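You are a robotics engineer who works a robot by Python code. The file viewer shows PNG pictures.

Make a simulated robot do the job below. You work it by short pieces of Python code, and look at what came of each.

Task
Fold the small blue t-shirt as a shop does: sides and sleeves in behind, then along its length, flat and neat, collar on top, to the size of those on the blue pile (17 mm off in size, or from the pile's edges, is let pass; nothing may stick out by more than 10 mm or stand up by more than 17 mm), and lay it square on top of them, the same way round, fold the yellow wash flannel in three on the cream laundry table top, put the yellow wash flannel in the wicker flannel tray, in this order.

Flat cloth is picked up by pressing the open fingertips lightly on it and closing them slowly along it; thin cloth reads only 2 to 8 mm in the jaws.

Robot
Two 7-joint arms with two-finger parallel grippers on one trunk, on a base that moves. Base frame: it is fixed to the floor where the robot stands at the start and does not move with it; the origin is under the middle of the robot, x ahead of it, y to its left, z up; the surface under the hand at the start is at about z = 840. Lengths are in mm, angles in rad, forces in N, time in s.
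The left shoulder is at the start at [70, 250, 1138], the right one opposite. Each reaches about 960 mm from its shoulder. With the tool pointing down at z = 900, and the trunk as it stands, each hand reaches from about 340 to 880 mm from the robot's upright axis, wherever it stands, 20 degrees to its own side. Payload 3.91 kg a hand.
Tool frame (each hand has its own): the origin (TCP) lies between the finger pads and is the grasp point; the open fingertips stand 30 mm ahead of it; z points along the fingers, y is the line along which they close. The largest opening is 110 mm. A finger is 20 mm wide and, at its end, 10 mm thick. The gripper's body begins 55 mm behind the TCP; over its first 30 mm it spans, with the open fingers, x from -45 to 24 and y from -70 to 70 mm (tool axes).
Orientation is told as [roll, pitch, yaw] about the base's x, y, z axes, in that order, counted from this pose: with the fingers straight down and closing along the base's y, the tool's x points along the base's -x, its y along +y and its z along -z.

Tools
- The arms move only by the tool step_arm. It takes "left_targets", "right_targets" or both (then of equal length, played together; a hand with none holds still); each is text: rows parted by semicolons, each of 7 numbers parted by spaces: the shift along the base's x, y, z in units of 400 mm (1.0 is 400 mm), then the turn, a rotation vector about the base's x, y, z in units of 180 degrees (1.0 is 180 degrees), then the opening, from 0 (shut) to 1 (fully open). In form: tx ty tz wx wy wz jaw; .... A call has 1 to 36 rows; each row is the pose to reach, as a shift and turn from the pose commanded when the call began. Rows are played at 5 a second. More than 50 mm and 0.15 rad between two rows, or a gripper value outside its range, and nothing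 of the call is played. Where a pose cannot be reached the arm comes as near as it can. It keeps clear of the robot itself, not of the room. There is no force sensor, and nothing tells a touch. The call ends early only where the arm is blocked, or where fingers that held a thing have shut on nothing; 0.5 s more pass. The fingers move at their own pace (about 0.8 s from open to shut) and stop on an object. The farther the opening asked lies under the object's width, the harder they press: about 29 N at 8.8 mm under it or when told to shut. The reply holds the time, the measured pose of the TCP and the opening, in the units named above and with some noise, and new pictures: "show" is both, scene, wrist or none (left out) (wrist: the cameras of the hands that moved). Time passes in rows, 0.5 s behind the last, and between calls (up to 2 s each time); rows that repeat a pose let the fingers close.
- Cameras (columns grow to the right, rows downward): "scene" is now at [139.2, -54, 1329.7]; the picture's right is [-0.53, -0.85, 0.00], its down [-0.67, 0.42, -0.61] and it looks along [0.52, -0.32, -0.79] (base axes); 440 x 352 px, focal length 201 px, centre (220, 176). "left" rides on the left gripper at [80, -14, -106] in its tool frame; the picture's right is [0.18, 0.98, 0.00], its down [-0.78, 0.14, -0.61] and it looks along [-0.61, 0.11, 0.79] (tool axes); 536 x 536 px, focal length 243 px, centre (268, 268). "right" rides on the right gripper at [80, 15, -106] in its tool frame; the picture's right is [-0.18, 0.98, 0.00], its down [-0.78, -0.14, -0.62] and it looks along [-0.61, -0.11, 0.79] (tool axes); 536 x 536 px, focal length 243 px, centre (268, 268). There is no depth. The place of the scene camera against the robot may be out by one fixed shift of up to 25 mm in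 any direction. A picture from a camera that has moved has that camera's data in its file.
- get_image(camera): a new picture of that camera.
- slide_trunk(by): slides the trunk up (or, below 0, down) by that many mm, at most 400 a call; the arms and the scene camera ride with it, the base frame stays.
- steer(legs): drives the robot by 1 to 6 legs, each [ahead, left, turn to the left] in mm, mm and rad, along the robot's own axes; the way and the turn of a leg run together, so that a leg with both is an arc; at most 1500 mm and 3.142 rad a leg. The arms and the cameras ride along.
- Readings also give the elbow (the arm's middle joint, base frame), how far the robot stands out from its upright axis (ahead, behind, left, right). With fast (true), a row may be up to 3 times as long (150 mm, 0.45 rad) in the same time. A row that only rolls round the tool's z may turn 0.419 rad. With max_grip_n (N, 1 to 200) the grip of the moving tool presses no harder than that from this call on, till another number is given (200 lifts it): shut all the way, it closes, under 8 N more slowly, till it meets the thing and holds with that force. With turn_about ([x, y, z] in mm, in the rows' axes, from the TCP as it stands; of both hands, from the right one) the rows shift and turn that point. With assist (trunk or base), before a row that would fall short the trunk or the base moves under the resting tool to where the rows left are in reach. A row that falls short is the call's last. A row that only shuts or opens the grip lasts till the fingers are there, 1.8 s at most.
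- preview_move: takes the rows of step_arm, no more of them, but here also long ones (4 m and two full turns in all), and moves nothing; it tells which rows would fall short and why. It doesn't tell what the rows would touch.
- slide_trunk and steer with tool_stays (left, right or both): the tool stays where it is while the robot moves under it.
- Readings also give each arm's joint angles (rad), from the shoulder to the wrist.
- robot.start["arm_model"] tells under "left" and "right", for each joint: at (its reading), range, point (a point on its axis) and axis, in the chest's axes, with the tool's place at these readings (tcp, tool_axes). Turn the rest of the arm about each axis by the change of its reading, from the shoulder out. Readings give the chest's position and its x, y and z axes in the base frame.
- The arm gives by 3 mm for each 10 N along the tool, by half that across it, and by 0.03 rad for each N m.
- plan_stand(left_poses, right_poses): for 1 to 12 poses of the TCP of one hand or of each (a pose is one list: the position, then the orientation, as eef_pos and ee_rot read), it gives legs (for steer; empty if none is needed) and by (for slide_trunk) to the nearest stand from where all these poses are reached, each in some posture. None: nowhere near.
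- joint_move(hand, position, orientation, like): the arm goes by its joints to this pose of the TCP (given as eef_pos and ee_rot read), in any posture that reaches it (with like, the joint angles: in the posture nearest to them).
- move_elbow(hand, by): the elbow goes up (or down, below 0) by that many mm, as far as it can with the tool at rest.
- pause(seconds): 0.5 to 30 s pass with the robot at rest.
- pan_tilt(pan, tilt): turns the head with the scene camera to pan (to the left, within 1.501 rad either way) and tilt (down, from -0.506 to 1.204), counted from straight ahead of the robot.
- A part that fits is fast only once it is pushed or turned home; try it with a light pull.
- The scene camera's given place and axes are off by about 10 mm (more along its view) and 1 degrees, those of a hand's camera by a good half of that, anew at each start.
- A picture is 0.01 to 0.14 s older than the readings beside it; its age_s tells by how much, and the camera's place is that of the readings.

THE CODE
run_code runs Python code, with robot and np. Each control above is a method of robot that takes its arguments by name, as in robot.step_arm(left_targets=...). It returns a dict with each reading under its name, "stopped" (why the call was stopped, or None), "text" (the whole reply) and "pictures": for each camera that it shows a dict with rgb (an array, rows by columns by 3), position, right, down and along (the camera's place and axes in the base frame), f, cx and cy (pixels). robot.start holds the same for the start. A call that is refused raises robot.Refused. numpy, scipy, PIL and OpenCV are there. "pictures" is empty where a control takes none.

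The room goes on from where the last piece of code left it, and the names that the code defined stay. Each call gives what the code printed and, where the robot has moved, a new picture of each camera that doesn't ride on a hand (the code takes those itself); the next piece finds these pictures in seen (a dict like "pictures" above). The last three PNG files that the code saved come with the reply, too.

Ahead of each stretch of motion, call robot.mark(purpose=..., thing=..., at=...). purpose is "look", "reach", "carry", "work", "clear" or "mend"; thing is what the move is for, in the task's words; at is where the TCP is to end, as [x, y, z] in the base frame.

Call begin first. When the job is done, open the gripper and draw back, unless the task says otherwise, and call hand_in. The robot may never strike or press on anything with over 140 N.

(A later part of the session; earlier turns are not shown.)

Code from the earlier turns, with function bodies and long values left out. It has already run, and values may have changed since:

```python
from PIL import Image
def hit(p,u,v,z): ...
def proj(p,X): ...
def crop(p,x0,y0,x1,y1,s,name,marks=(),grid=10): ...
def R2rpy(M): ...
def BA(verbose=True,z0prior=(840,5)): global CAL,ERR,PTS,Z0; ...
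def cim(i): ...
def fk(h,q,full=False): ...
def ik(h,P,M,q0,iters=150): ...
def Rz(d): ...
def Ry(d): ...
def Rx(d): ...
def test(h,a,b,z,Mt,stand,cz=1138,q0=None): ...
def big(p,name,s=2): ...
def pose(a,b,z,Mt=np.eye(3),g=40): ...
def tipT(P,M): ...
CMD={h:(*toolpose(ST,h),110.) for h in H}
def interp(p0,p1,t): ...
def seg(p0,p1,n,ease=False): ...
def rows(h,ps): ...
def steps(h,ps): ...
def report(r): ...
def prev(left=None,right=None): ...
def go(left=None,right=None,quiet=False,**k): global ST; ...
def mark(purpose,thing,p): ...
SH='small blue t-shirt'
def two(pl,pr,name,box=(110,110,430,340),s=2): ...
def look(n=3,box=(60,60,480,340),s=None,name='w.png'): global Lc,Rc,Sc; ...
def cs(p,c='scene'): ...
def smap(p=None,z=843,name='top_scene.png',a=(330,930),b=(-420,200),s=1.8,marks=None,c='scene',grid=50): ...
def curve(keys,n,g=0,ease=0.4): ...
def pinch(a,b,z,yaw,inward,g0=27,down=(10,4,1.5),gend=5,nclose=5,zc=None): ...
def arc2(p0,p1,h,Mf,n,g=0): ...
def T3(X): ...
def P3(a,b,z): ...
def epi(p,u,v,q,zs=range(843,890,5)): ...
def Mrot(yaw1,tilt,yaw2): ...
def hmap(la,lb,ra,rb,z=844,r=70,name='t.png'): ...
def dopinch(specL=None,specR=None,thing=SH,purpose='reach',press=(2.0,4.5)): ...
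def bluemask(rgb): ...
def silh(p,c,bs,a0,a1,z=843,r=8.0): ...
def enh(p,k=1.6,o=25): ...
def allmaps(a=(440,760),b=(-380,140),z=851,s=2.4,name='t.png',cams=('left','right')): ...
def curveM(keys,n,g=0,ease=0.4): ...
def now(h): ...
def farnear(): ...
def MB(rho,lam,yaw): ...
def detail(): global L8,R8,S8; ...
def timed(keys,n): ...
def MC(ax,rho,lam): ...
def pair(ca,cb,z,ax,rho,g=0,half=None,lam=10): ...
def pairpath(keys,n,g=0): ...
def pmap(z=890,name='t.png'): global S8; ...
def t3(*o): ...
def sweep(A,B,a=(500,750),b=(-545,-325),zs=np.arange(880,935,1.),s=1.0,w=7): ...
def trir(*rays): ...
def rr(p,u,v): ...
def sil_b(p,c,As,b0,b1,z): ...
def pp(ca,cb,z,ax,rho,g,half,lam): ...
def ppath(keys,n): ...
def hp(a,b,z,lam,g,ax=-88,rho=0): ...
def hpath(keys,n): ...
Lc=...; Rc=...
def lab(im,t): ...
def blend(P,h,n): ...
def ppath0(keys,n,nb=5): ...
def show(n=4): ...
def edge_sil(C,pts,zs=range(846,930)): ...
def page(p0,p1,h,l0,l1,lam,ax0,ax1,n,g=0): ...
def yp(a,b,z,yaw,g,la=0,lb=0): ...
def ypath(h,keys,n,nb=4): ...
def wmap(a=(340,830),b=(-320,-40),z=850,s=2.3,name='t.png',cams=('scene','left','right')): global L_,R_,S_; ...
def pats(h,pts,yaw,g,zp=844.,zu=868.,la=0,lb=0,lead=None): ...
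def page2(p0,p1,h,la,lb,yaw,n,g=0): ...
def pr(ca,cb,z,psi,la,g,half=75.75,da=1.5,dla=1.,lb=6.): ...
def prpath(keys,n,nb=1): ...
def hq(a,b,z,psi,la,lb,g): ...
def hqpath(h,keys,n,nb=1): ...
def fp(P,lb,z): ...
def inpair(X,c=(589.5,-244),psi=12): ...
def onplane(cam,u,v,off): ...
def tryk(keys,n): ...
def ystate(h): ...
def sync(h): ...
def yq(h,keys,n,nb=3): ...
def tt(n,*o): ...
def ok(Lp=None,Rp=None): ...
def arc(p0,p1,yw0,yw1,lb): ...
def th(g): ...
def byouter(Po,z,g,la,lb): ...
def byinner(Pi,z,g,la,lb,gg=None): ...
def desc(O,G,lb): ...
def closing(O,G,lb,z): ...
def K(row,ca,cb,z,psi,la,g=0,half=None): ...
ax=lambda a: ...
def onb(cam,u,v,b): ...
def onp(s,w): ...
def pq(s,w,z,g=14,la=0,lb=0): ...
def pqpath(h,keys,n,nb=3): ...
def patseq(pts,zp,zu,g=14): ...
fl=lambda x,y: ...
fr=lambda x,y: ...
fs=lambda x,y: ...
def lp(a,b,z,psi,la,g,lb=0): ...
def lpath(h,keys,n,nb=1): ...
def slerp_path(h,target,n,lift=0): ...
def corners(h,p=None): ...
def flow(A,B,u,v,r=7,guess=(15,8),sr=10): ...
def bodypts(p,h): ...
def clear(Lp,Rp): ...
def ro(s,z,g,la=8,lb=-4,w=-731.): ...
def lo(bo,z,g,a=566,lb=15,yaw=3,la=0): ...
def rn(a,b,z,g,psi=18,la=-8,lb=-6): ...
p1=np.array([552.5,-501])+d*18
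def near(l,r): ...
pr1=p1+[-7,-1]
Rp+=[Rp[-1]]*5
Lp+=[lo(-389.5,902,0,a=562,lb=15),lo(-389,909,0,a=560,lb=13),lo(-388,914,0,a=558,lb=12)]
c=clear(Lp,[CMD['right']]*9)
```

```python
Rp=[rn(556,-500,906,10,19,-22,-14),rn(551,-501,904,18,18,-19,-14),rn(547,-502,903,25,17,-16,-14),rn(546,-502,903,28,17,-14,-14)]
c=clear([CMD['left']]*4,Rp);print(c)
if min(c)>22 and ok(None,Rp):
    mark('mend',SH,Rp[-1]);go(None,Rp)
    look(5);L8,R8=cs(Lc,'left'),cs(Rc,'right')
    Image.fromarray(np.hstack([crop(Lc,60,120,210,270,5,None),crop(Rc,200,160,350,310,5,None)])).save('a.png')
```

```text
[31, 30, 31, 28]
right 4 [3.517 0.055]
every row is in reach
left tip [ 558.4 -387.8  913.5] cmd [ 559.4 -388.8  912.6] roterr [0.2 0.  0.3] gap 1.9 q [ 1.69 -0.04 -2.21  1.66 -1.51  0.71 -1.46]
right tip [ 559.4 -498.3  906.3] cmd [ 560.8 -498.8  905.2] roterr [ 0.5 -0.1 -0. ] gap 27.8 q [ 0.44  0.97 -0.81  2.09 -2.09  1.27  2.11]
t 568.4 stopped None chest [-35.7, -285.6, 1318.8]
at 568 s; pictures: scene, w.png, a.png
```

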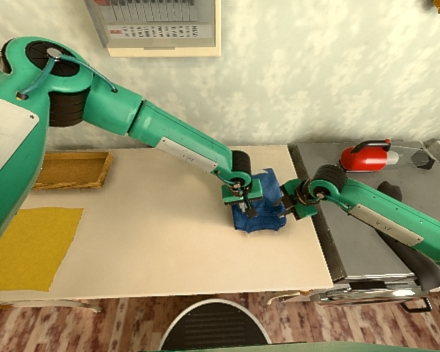

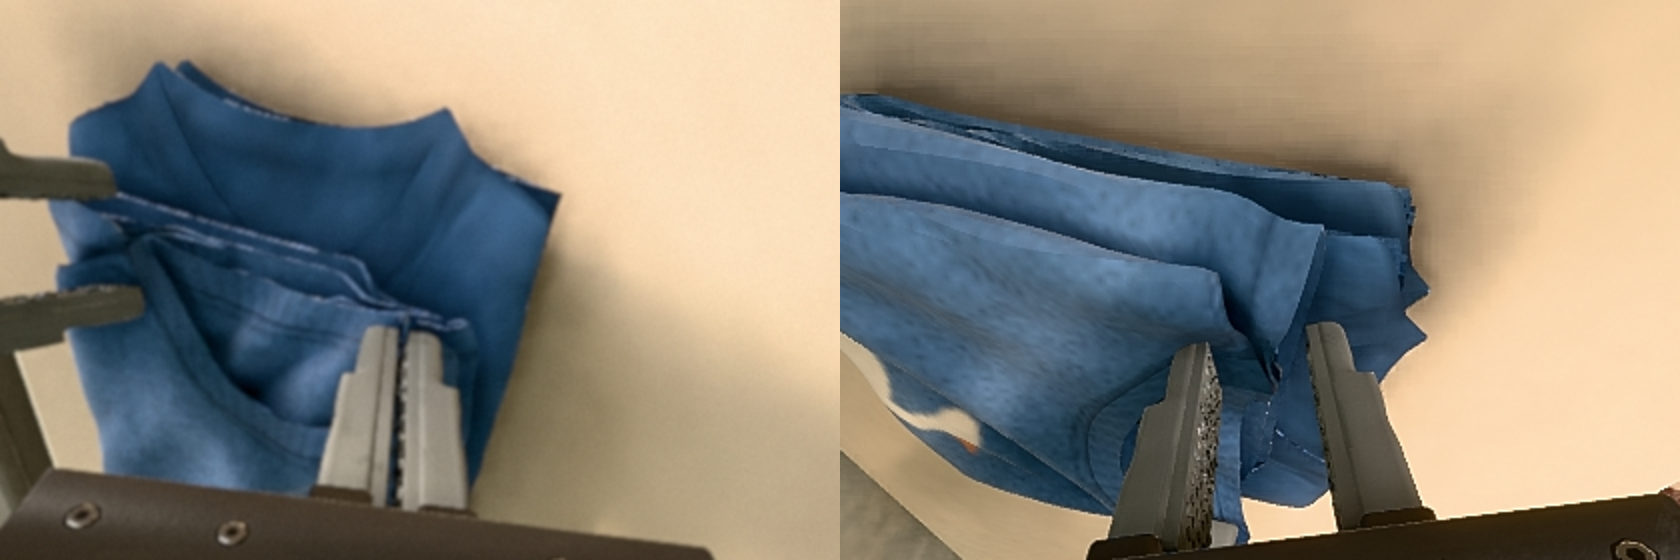

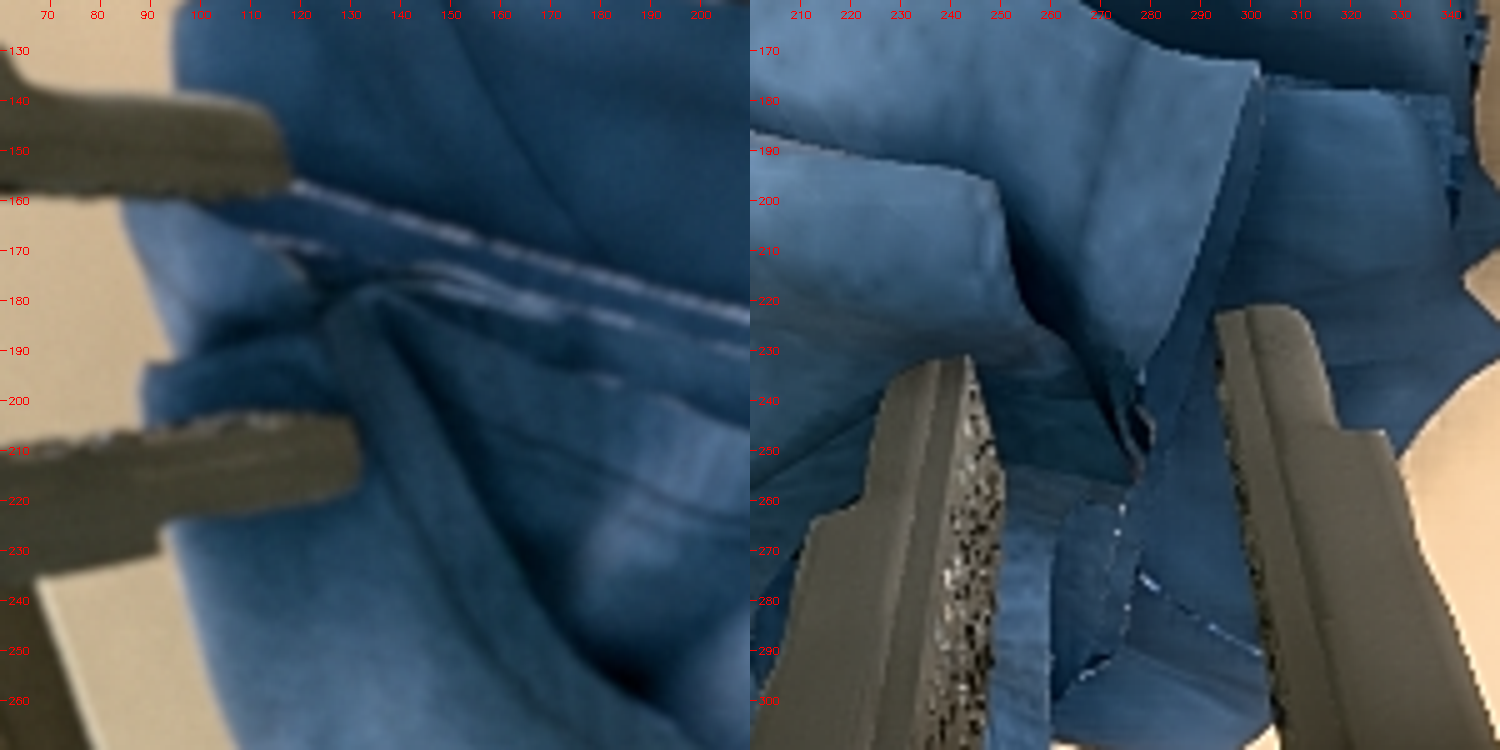

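```python
tt('Rneck',(L8,134,178),(R8,277,256));tt('Rmid',(L8,120,187),(R8,262,228));tt('Rsh',(L8,89.5,193),(R8,249,196));tt('hemkink',(L8,123,178),(R8,279,240));tt('hemedge',(L8,107,165),(R8,289,213));tt('notch',(L8,110,189),(R8,254,221))
tt('outer',(L8,117,158),(R8,297,251));tt('inner',(L8,130,204),(R8,251,258))
for k,X in corners('right').items(): print(k,T3(X).round(1),proj(L8,X).round(1),proj(R8,X).round(1))
Image.fromarray(crop(Rc,230,180,320,280,10,None)).save('b.png');Image.fromarray(crop(Lc,80,140,180,240,10,None)).save('a.png')
```

```text
Rneck [ 552.  -481.8  902.6] [2.0, 2.0]
Rmid [ 565.5 -498.3  896.7] [2.0, 2.0]
Rsh [ 575.8 -522.3  899.5] [1.1, 1.1]
hemkink [ 554.7 -492.9  899.1] [0.5, 0.5]
hemedge [ 552.8 -510.1  891.7] [0.6, 0.6]
notch [ 569.7 -505.2  898.7] [3.1, 3.1]
outer [ 541.1 -491.9  903.2] [1.5, 1.5]
inner [ 568.4 -482.1  909.5] [1.8, 1.8]
(1, 1) [ 550.1 -511.4  900.5] [ 95.4 164.5] [292.7 222.4]
(1, -1) [ 543.  -493.4  905.3] [113.7 163.5] [296.5 251.1]
(-1, 1) [ 575.7 -503.2  907.4] [105.8 206. ] [245.4 230.3]
(-1, -1) [ 568.6 -485.1  912.2] [123.5 207.2] [252.8 257.8]
at 568 s; pictures: b.png, a.png
```

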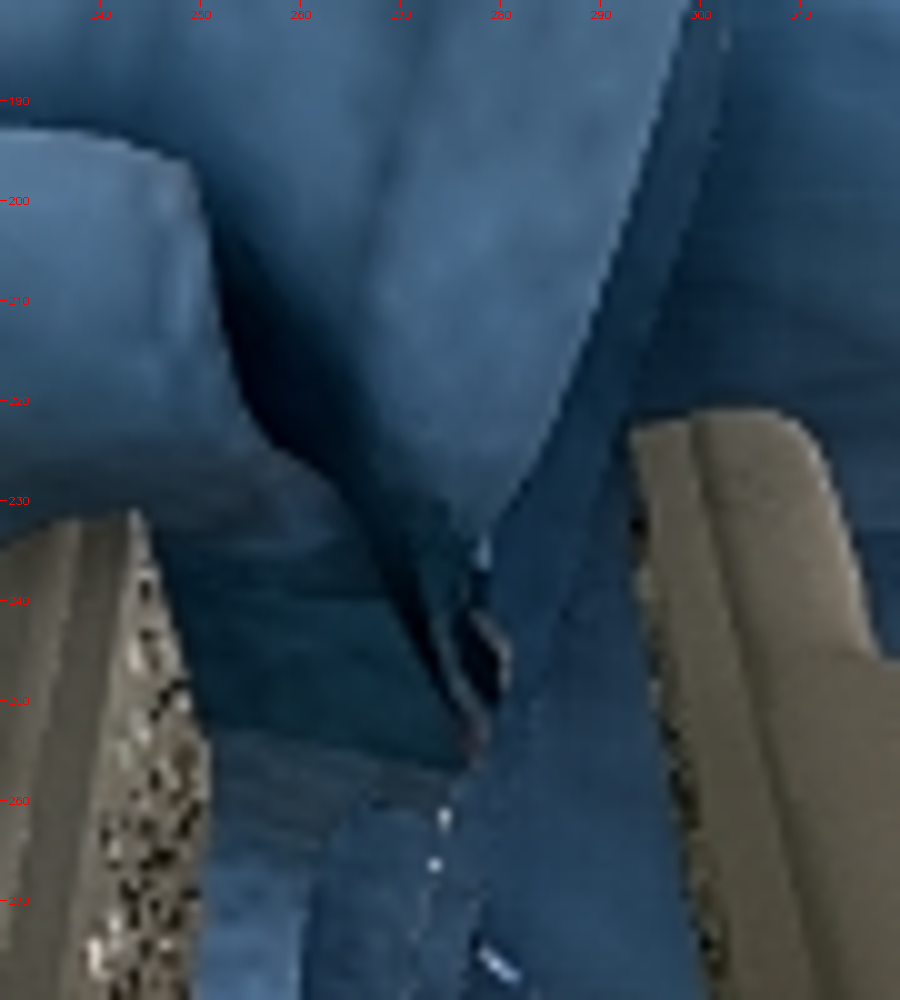

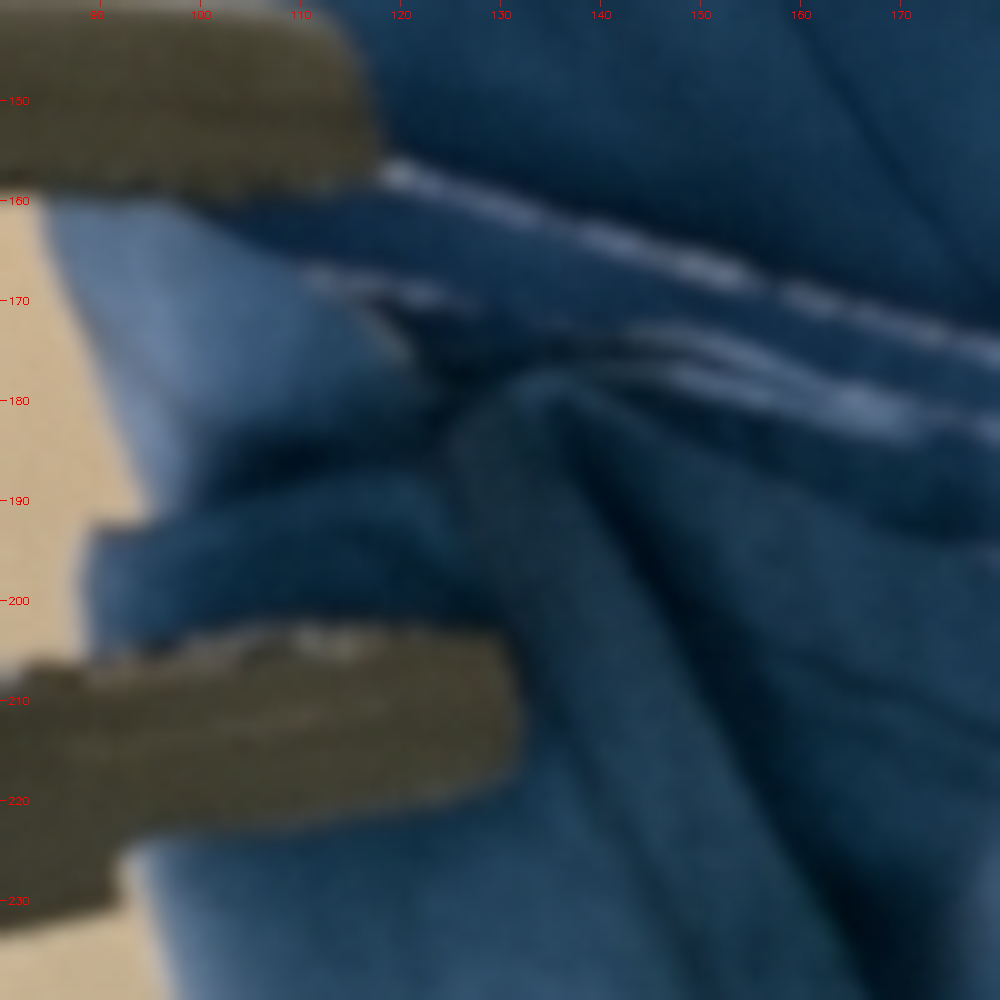

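```python
Rp=[rn(551,-507,906,27,19,-13,-12),rn(560,-514,906,25,21,-11,-10),rn(565,-516.5,903,24,23,-9,-8),rn(566.5,-517,899.5,24,23,-8,-8),rn(567,-517,897.5,24,23,-8,-8)]
c=clear([CMD['left']]*5,Rp);print(c)
if min(c)>22 and ok(None,Rp):
    mark('mend',SH,Rp[-1]);go(None,Rp)
    look(5);L8,R8=cs(Lc,'left'),cs(Rc,'right')
    Image.fromarray(crop(Rc,230,190,320,290,10,None)).save('b.png');Image.fromarray(crop(Lc,70,140,170,240,10,None)).save('a.png')
```

```text
[27, 26, 25, 27, 28]
right 5 [10.527  0.057]
every row is in reach
left tip [ 558.3 -387.9  913.6] cmd [ 559.4 -388.8  912.6] roterr [0.2 0.  0.3] gap 1.9 q [ 1.69 -0.04 -2.21  1.66 -1.51  0.71 -1.46]
right tip [ 577.8 -512.5  898.8] cmd [ 579.7 -513.2  898. ] roterr [ 0.3 -0.2  0.2] gap 24.8 q [ 0.55  0.91 -0.87  2.   -2.09  1.43  2.01]
t 570.2 stopped None chest [-35.6, -285.6, 1318.8]
at 570 s; pictures: scene, w.png, b.png, a.png
```

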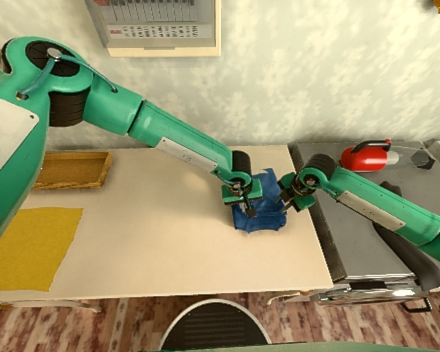

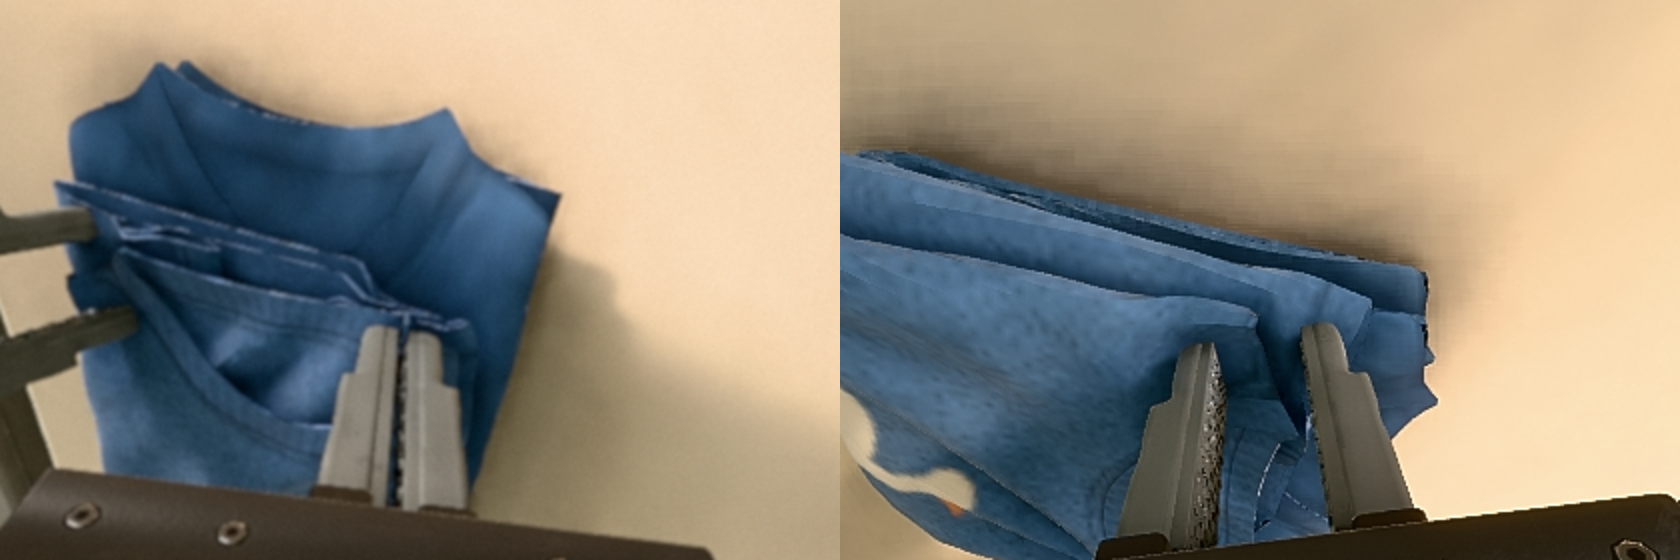

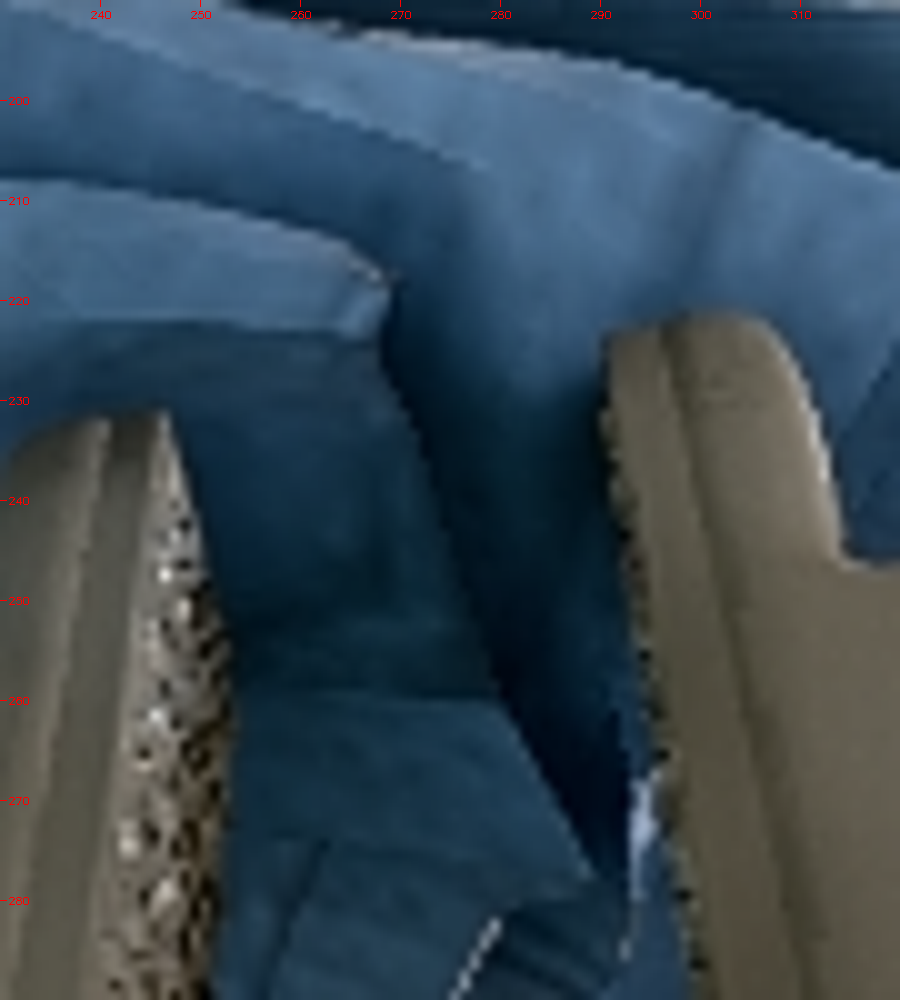

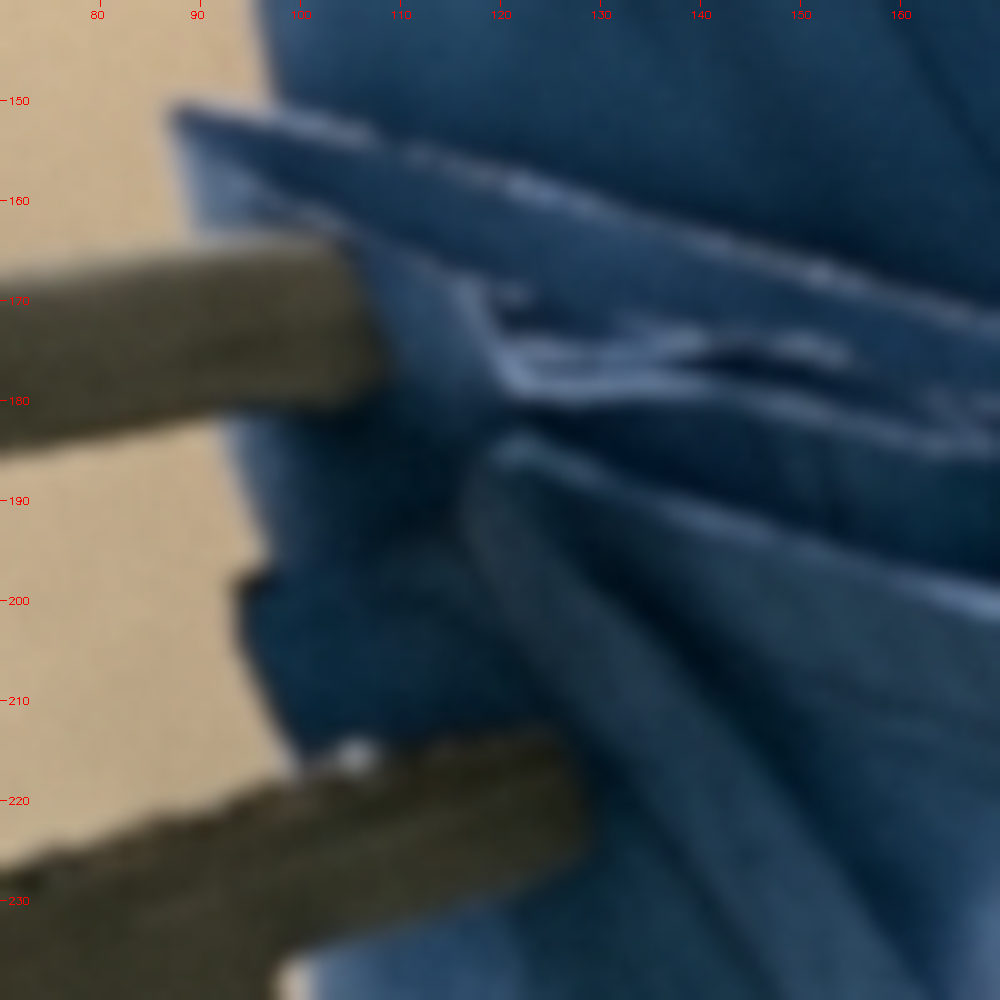

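```python
tt('Rneck',(L8,122,184),(R8,289,278));tt('Rmid',(L8,114,194),(R8,277,252));tt('Rsh',(L8,93.5,198),(R8,269,218));tt('hemkink',(L8,122,178),(R8,294,268));tt('hemcorner',(L8,87.5,150.5),(R8,325,209))
tt('outer',(L8,106,179),(R8,295,251));tt('inner',(L8,126,214),(R8,253,258))
for k,X in corners('right').items(): print(k,T3(X).round(1),proj(L8,X).round(1),proj(R8,X).round(1))
```

```text
Rneck [ 558.  -490.5  903.6] [1.7, 1.7]
Rmid [ 571.4 -503.9  896.9] [1.0, 1.0]
Rsh [ 582.5 -525.2  893.9] [0.9, 0.9]
hemkink [ 556.5 -494.6  897.7] [1.4, 1.4]
hemcorner [ 551.2 -533.3  881.5] [0.7, 0.7]
outer [ 561.1 -508.4  896.8] [0.8, 0.8]
inner [ 584.8 -495.   898.4] [1.3, 1.3]
(1, 1) [ 570.9 -526.5  895.6] [ 87.5 185.2] [290.3 223.2]
(1, -1) [ 562.4 -508.6  898.4] [105.1 182.5] [294.2 251.7]
(-1, 1) [ 593.3 -516.4  899.3] [101.8 217.3] [248.  230.2]
(-1, -1) [ 584.8 -498.5  902. ] [119.  216.1] [255.3 257.7]
at 570 s; pictures: none, as the robot has not moved
```

```python
R_keys=[(567.5,-517,898,24,-16),(569,-516.5,898,31,-20),(569.5,-516,895,33,-14),(569.5,-516,892.5,33,-7),(569.5,-516,891.8,33,-5),
        (569.5,-516,891.8,27,-6),(569.5,-516,892,21,-7),(569.5,-516,892.3,15,-8),(569.5,-516,893,10,-8),(569.5,-516,894,5,-8),(569.5,-516,895,0,-8),(569.5,-516,895,0,-8)]
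Rp=[rn(a_,b_,z_,g_,23,la_,-8) for a_,b_,z_,g_,la_ in R_keys]
Lp=[lo(-388-d_*0.25,914,0,a=558-d_,lb=12) for d_ in (0,0,0,0,0,3,7,10,12,13,13,13)]
c=clear(Lp,Rp);print(c)
if min(c)>20 and ok(Lp,Rp):
    mark('mend',SH,Rp[-1]);go(Lp,Rp)
    look(5);L8,R8=cs(Lc,'left'),cs(Rc,'right')
    Image.fromarray(np.hstack([crop(Lc,60,130,210,280,5,None),crop(Rc,200,160,350,310,5,None)])).save('a.png')
```

```text
[29, 30, 26, 32, 32, 32, 33, 33, 33, 33, 32, 32]
left 12 [4.123 0.   ]
right 12 [6.114 0.14 ]
every row is in reach
left tip [ 545.3 -390.7  913.4] cmd [ 546.4 -392.   912.6] roterr [0.2 0.  0.3] gap 2.1 q [ 1.7  -0.05 -2.22  1.69 -1.53  0.7  -1.41]
right tip [ 570.3 -515.2  894.6] cmd [ 571.3 -516.8  893.8] roterr [ 0.  -0.3  0.2] gap 2.5 q [ 0.54  0.93 -0.88  2.02 -2.1   1.41  2.02]
t 572.8 stopped None chest [-35.8, -285.5, 1319.2]
at 573 s; pictures: scene, w.png, a.png
```

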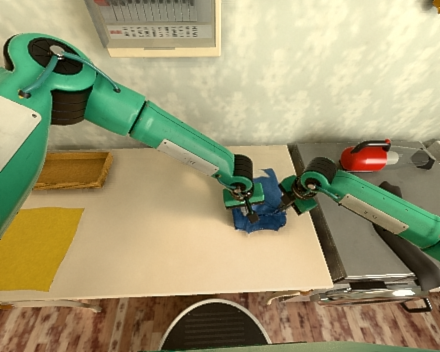

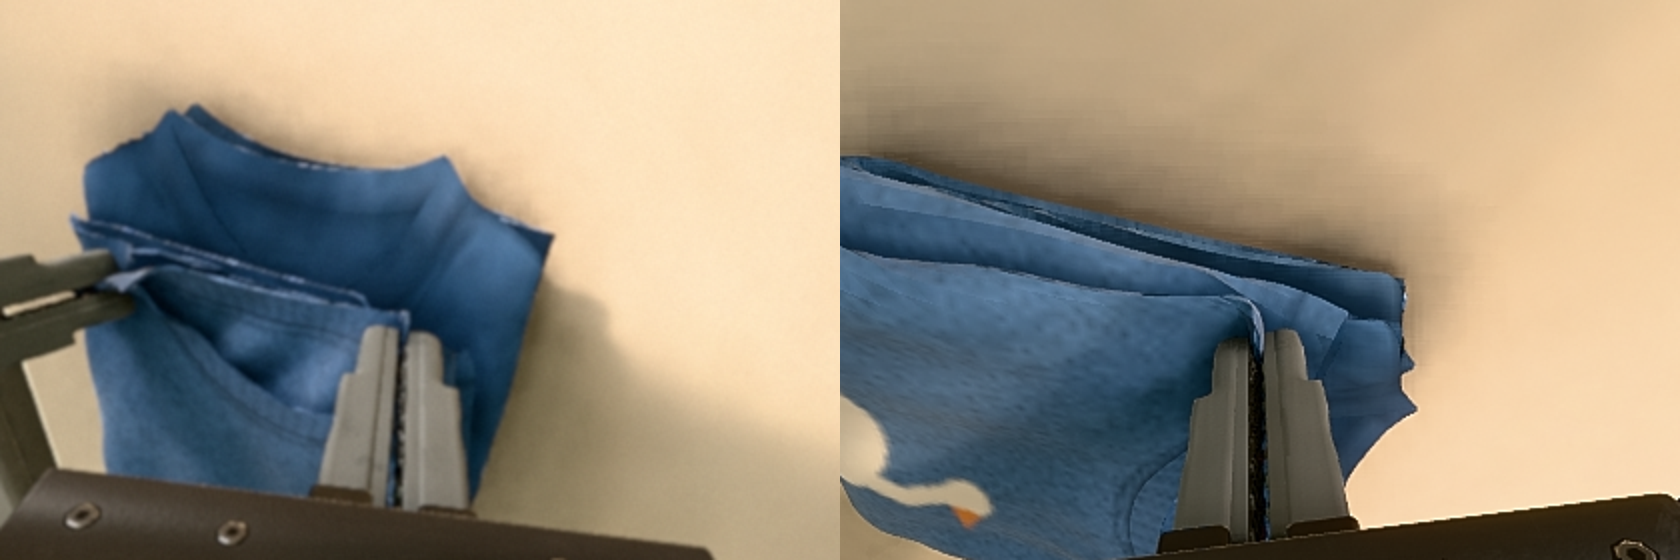

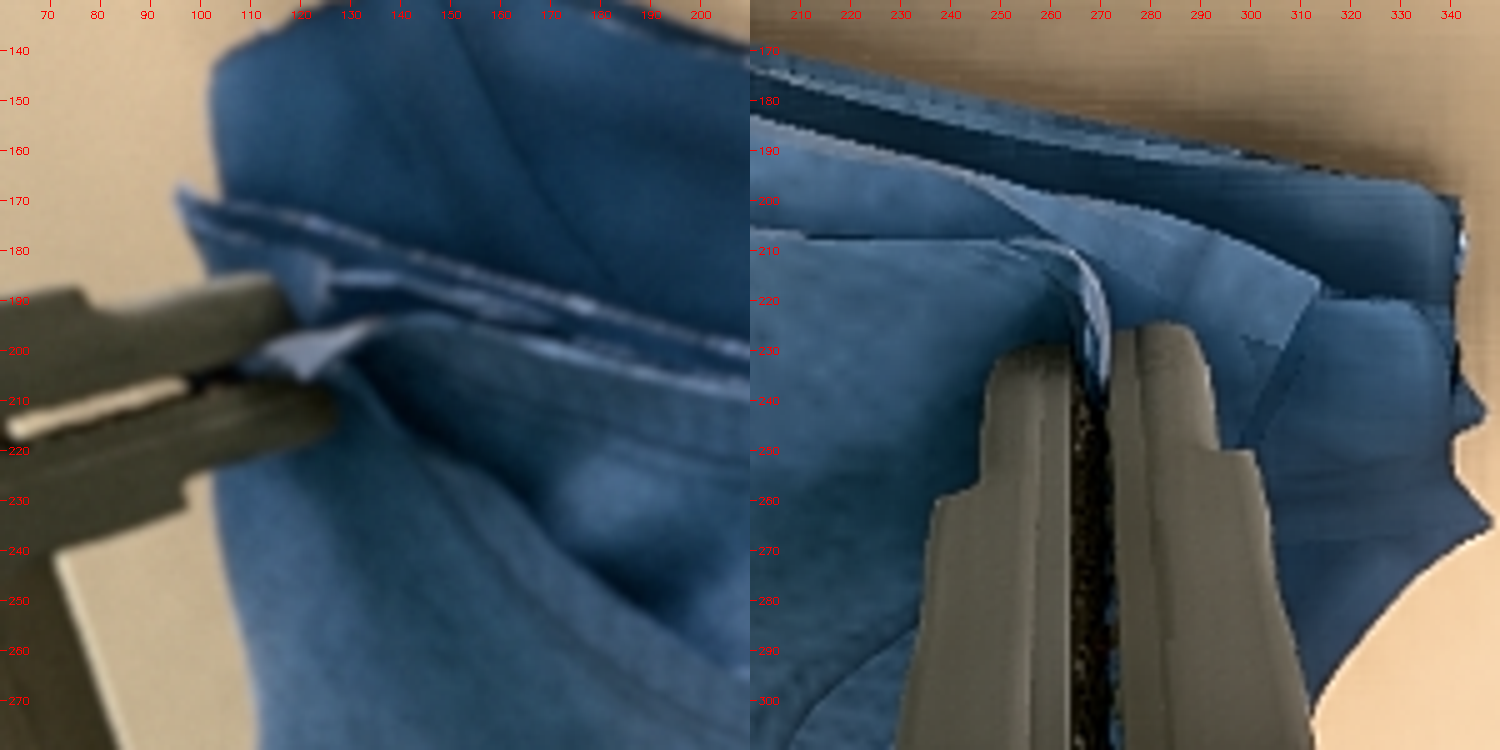

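```python
Rp=[rn(a_,b_,z_,0,ps_,la_,-8) for a_,b_,z_,ps_,la_ in [(569,-516,900,23,-12),(567,-516,906,23,-18),(563,-516,910,23,-24),(558,-516,912,23,-28),(553,-516,912,23,-31),(549,-516,911,23,-33),(546,-516,910,23,-34)]]
Lp=[lo(b_,z_,0,a=a_,lb=lb_) for a_,b_,z_,lb_ in [(545,-391,914,12),(543,-391,914,12),(539,-390.5,914,11),(534,-390,914,10),(529,-390,913,10),(525,-389.5,912,10),(522,-389,911,10)]]
c=clear(Lp,Rp);print(c)
if min(c)>20 and ok(Lp,Rp):
    mark('work',SH,Rp[-1]);go(Lp,Rp)
    show(5);L8,R8=cs(Lc,'left'),cs(Rc,'right')
    wmap(a=(460,790),b=(-580,-300),z=895,s=1.9,name='t.png')
```

```text
[28, 31, 38, 40, 41, 42, 43]
left 7 [5.099 0.017]
right 7 [7.357 0.105]
every row is in reach
left tip [ 522.4 -389.   910.9] cmd [ 523.4 -389.8  909.6] roterr [0.  0.1 0.3] gap 2.1 q [ 1.71 -0.08 -2.23  1.73 -1.57  0.71 -1.33]
right tip [ 546.  -515.2  909. ] cmd [ 547.8 -516.8  908.8] roterr [ 0.2 -0.1  0.3] gap 2.5 q [ 0.21  1.14 -0.78  2.24 -2.46  0.88  2.14]
t 574.8 stopped None chest [-36.2, -285.7, 1319.3]
at 575 s; pictures: scene, w.png, t.png
```

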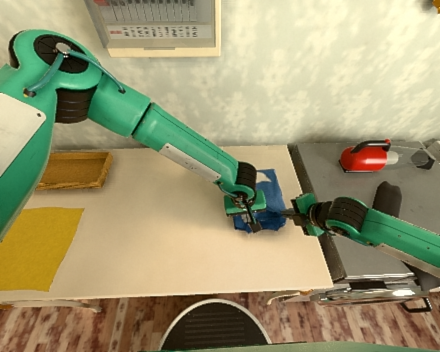

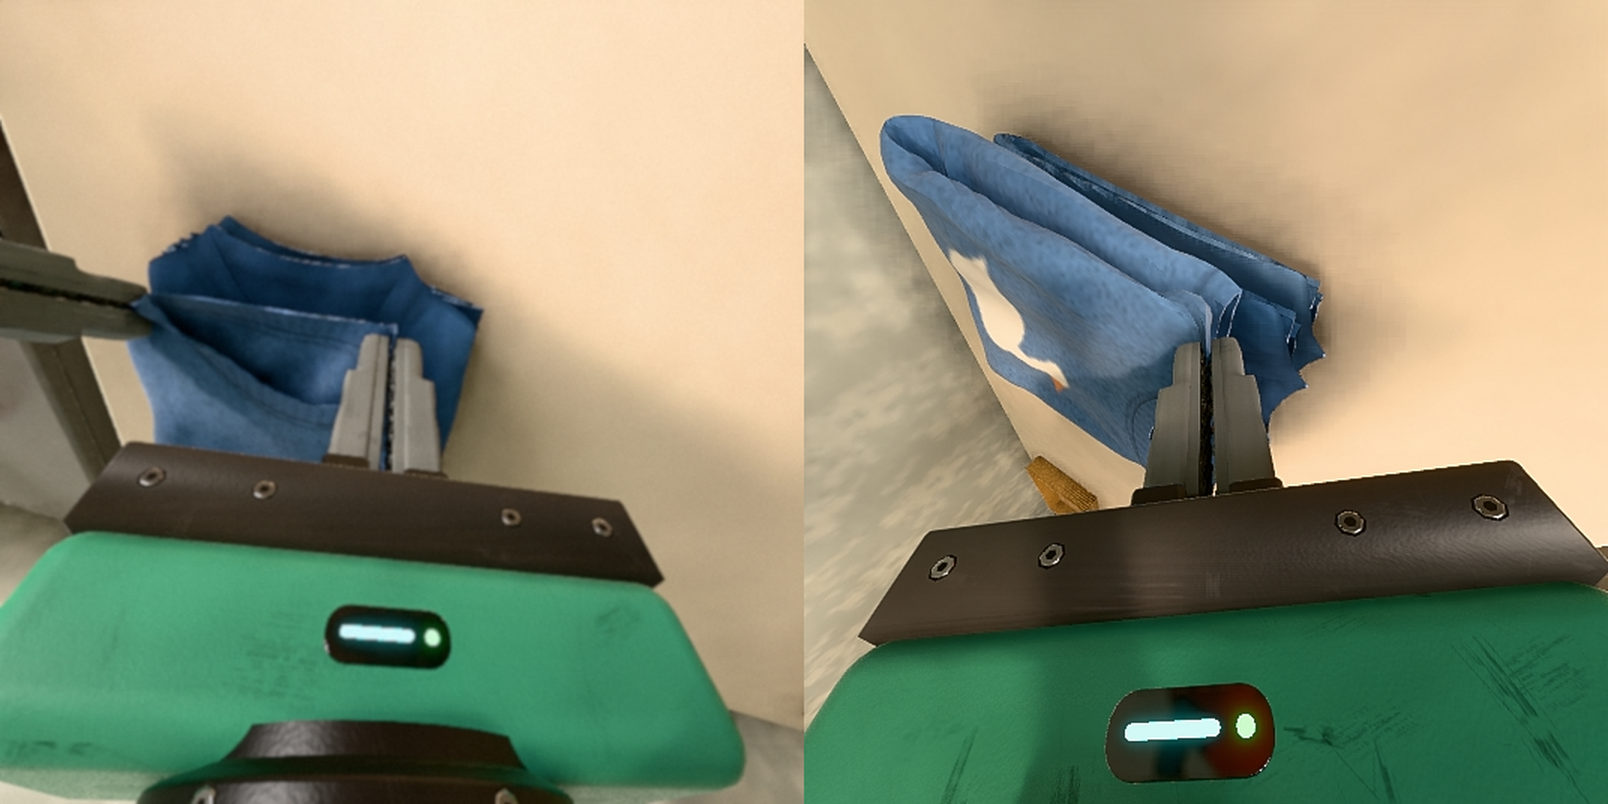

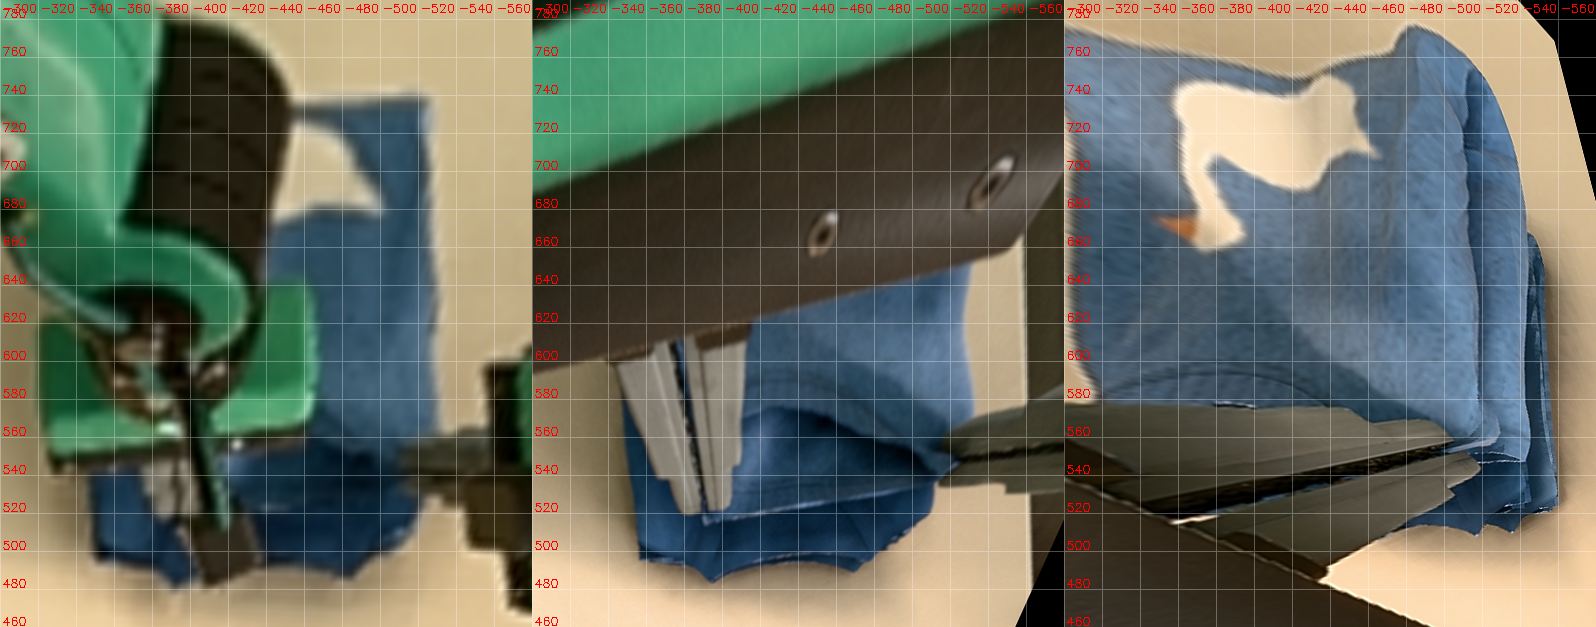

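```python
Image.fromarray(crop(Lc,70,130,340,290,6,None)).save('a.png')
Image.fromarray(crop(Rc,40,60,360,290,5,None)).save('b.png')
print(T3(L8['position']),T3(R8['position']))
for n,uv,zs in [('pileL',(271,170.5),(872,879)),('pileR',(147,148),(872,879)),('pileR2',(151,144),(860,870)),('pileshL',(322,207),(872,879)),('pileshR',(100,175),(872,879)),('neckL',(264,215),(912,918)),('neckR',(101,196),(910,916))]:
    print(n,[T3(hit(L8,*uv,z)).round(1) for z in zs])
```

```text
[ 438.7 -379.5 1047.3] [ 516.5 -629.3  997.7]
pileL [array([ 490.2, -395.9,  872. ]), array([ 488.1, -395.3,  879. ])]
pileR [array([ 500.6, -487.1,  872. ]), array([ 498.2, -482.8,  879. ])]
pileR2 [array([ 501., -491.,  860.]), array([ 497.7, -485. ,  870. ])]
pileshL [array([ 504.5, -353. ,  872. ]), array([ 501.9, -354. ,  879. ])]
pileshR [array([ 532.7, -528.6,  872. ]), array([ 528.9, -522.7,  879. ])]
neckL [array([ 504.7, -389.9,  912. ]), array([ 501.8, -389.5,  918. ])]
neckR [array([ 527. , -498.5,  910. ]), array([ 523.2, -493.3,  916. ])]
at 575 s; pictures: a.png, b.png
```

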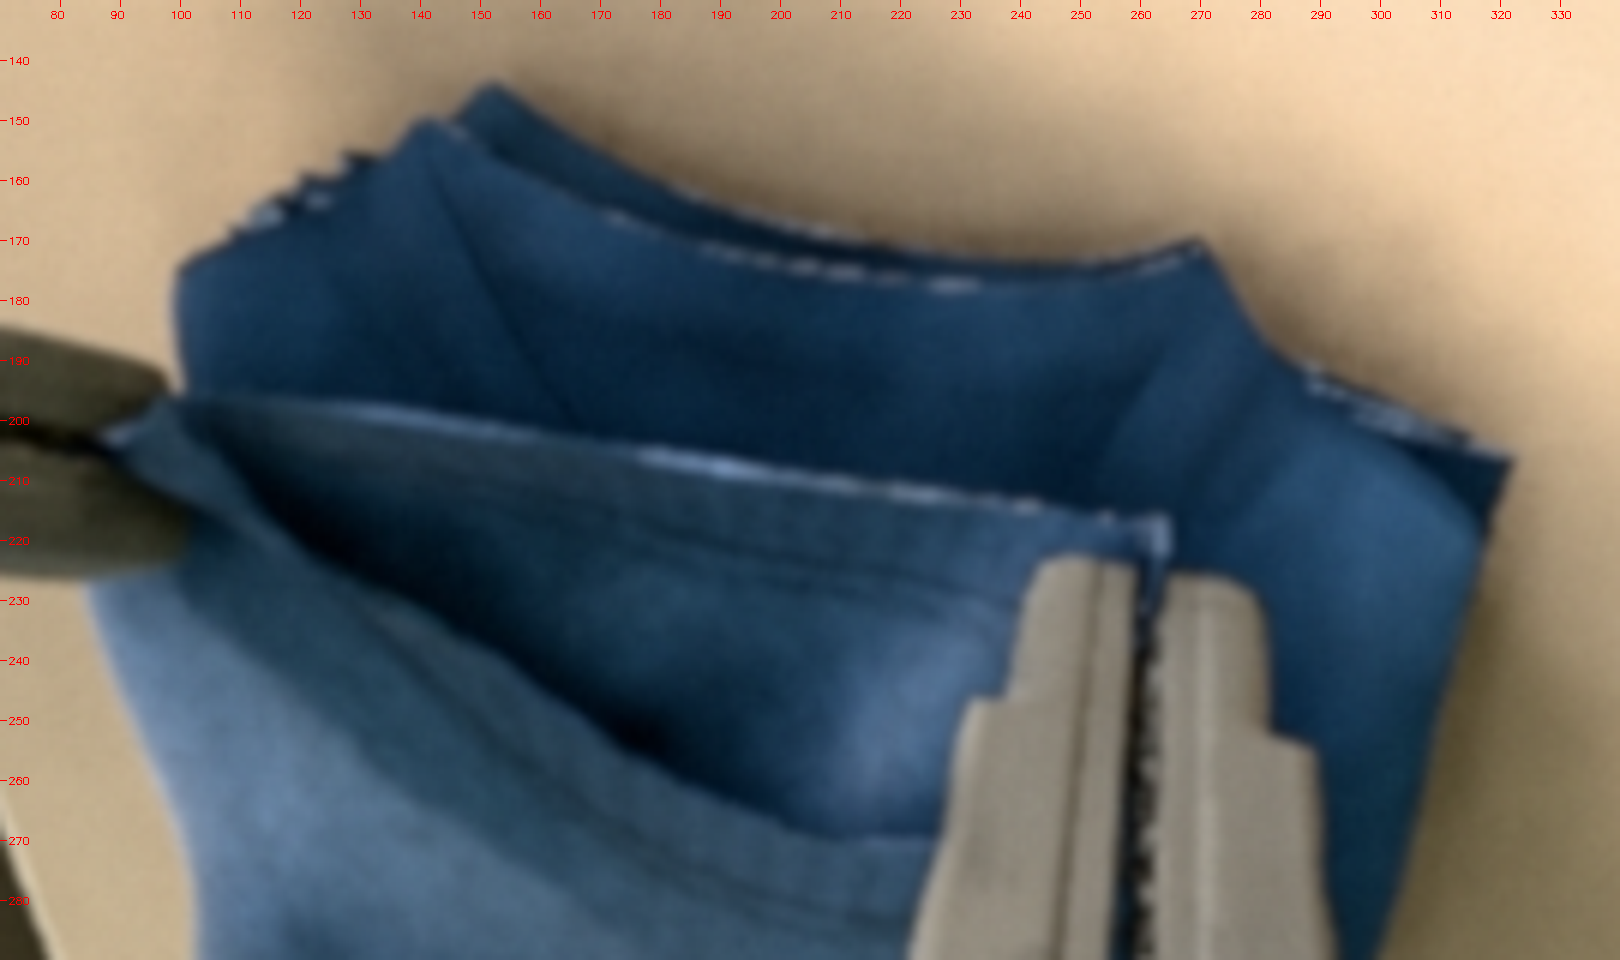

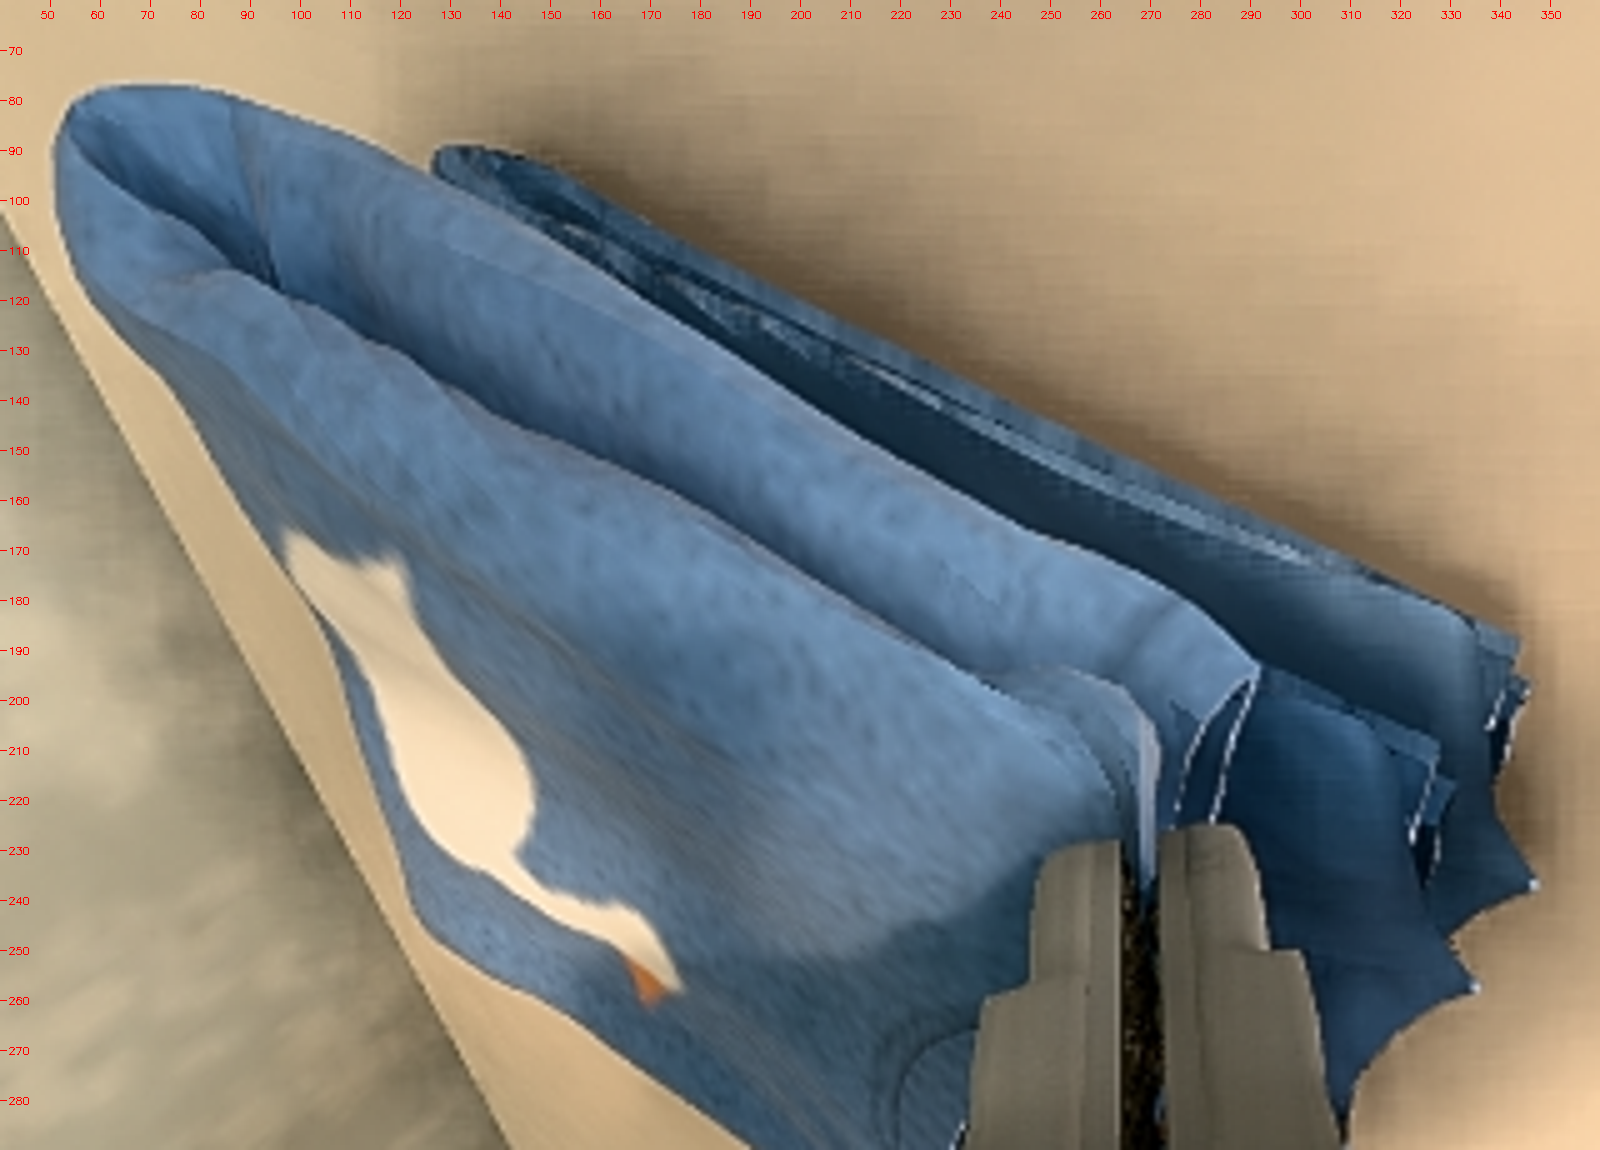

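```python
Rp=[rn(a_,b_,z_,0,ps_,la_,-8) for a_,b_,z_,ps_,la_ in [(543,-516,909,24,-36),(538,-515.5,907,25,-39),(533,-515,904,26,-42),(530,-514.5,900,27,-44),(529,-514.5,897,27,-45),(529,-514.5,895,27,-45)]]
Lp=[lo(b_,z_,0,a=a_,lb=lb_) for a_,b_,z_,lb_ in [(520,-389,910,9),(516,-389,908,7),(512,-389,905,5),(510,-389,901,4),(509,-389,897,3),(509,-389,894,3)]]
c=clear(Lp,Rp);print(c)
if min(c)>20 and ok(Lp,Rp):
    mark('work',SH,Rp[-1]);go(Lp,Rp)
    show(5);L8,R8=cs(Lc,'left'),cs(Rc,'right')
    wmap(a=(460,790),b=(-580,-300),z=895,s=1.9,name='t.png')
```

```text
[44, 44, 44, 41, 39, 39]
left 6 [5.044 0.035]
right 6 [7.104 0.055]
every row is in reach
left tip [ 509.2 -388.3  893.8] cmd [ 510.4 -389.8  892.6] roterr [ 0.2 -0.   0.1] gap 1.9 q [ 1.66 -0.14 -2.22  1.68 -1.57  0.86 -1.31]
right tip [ 529.  -514.3  895. ] cmd [ 530.8 -515.3  893.8] roterr [ 0.1 -0.   0.3] gap 2.5 q [ 0.04  1.19 -0.76  2.23 -2.7   0.56  2.19]
t 576.5 stopped None chest [-36.8, -285.5, 1319.9]
at 577 s; pictures: scene, w.png, t.png
```

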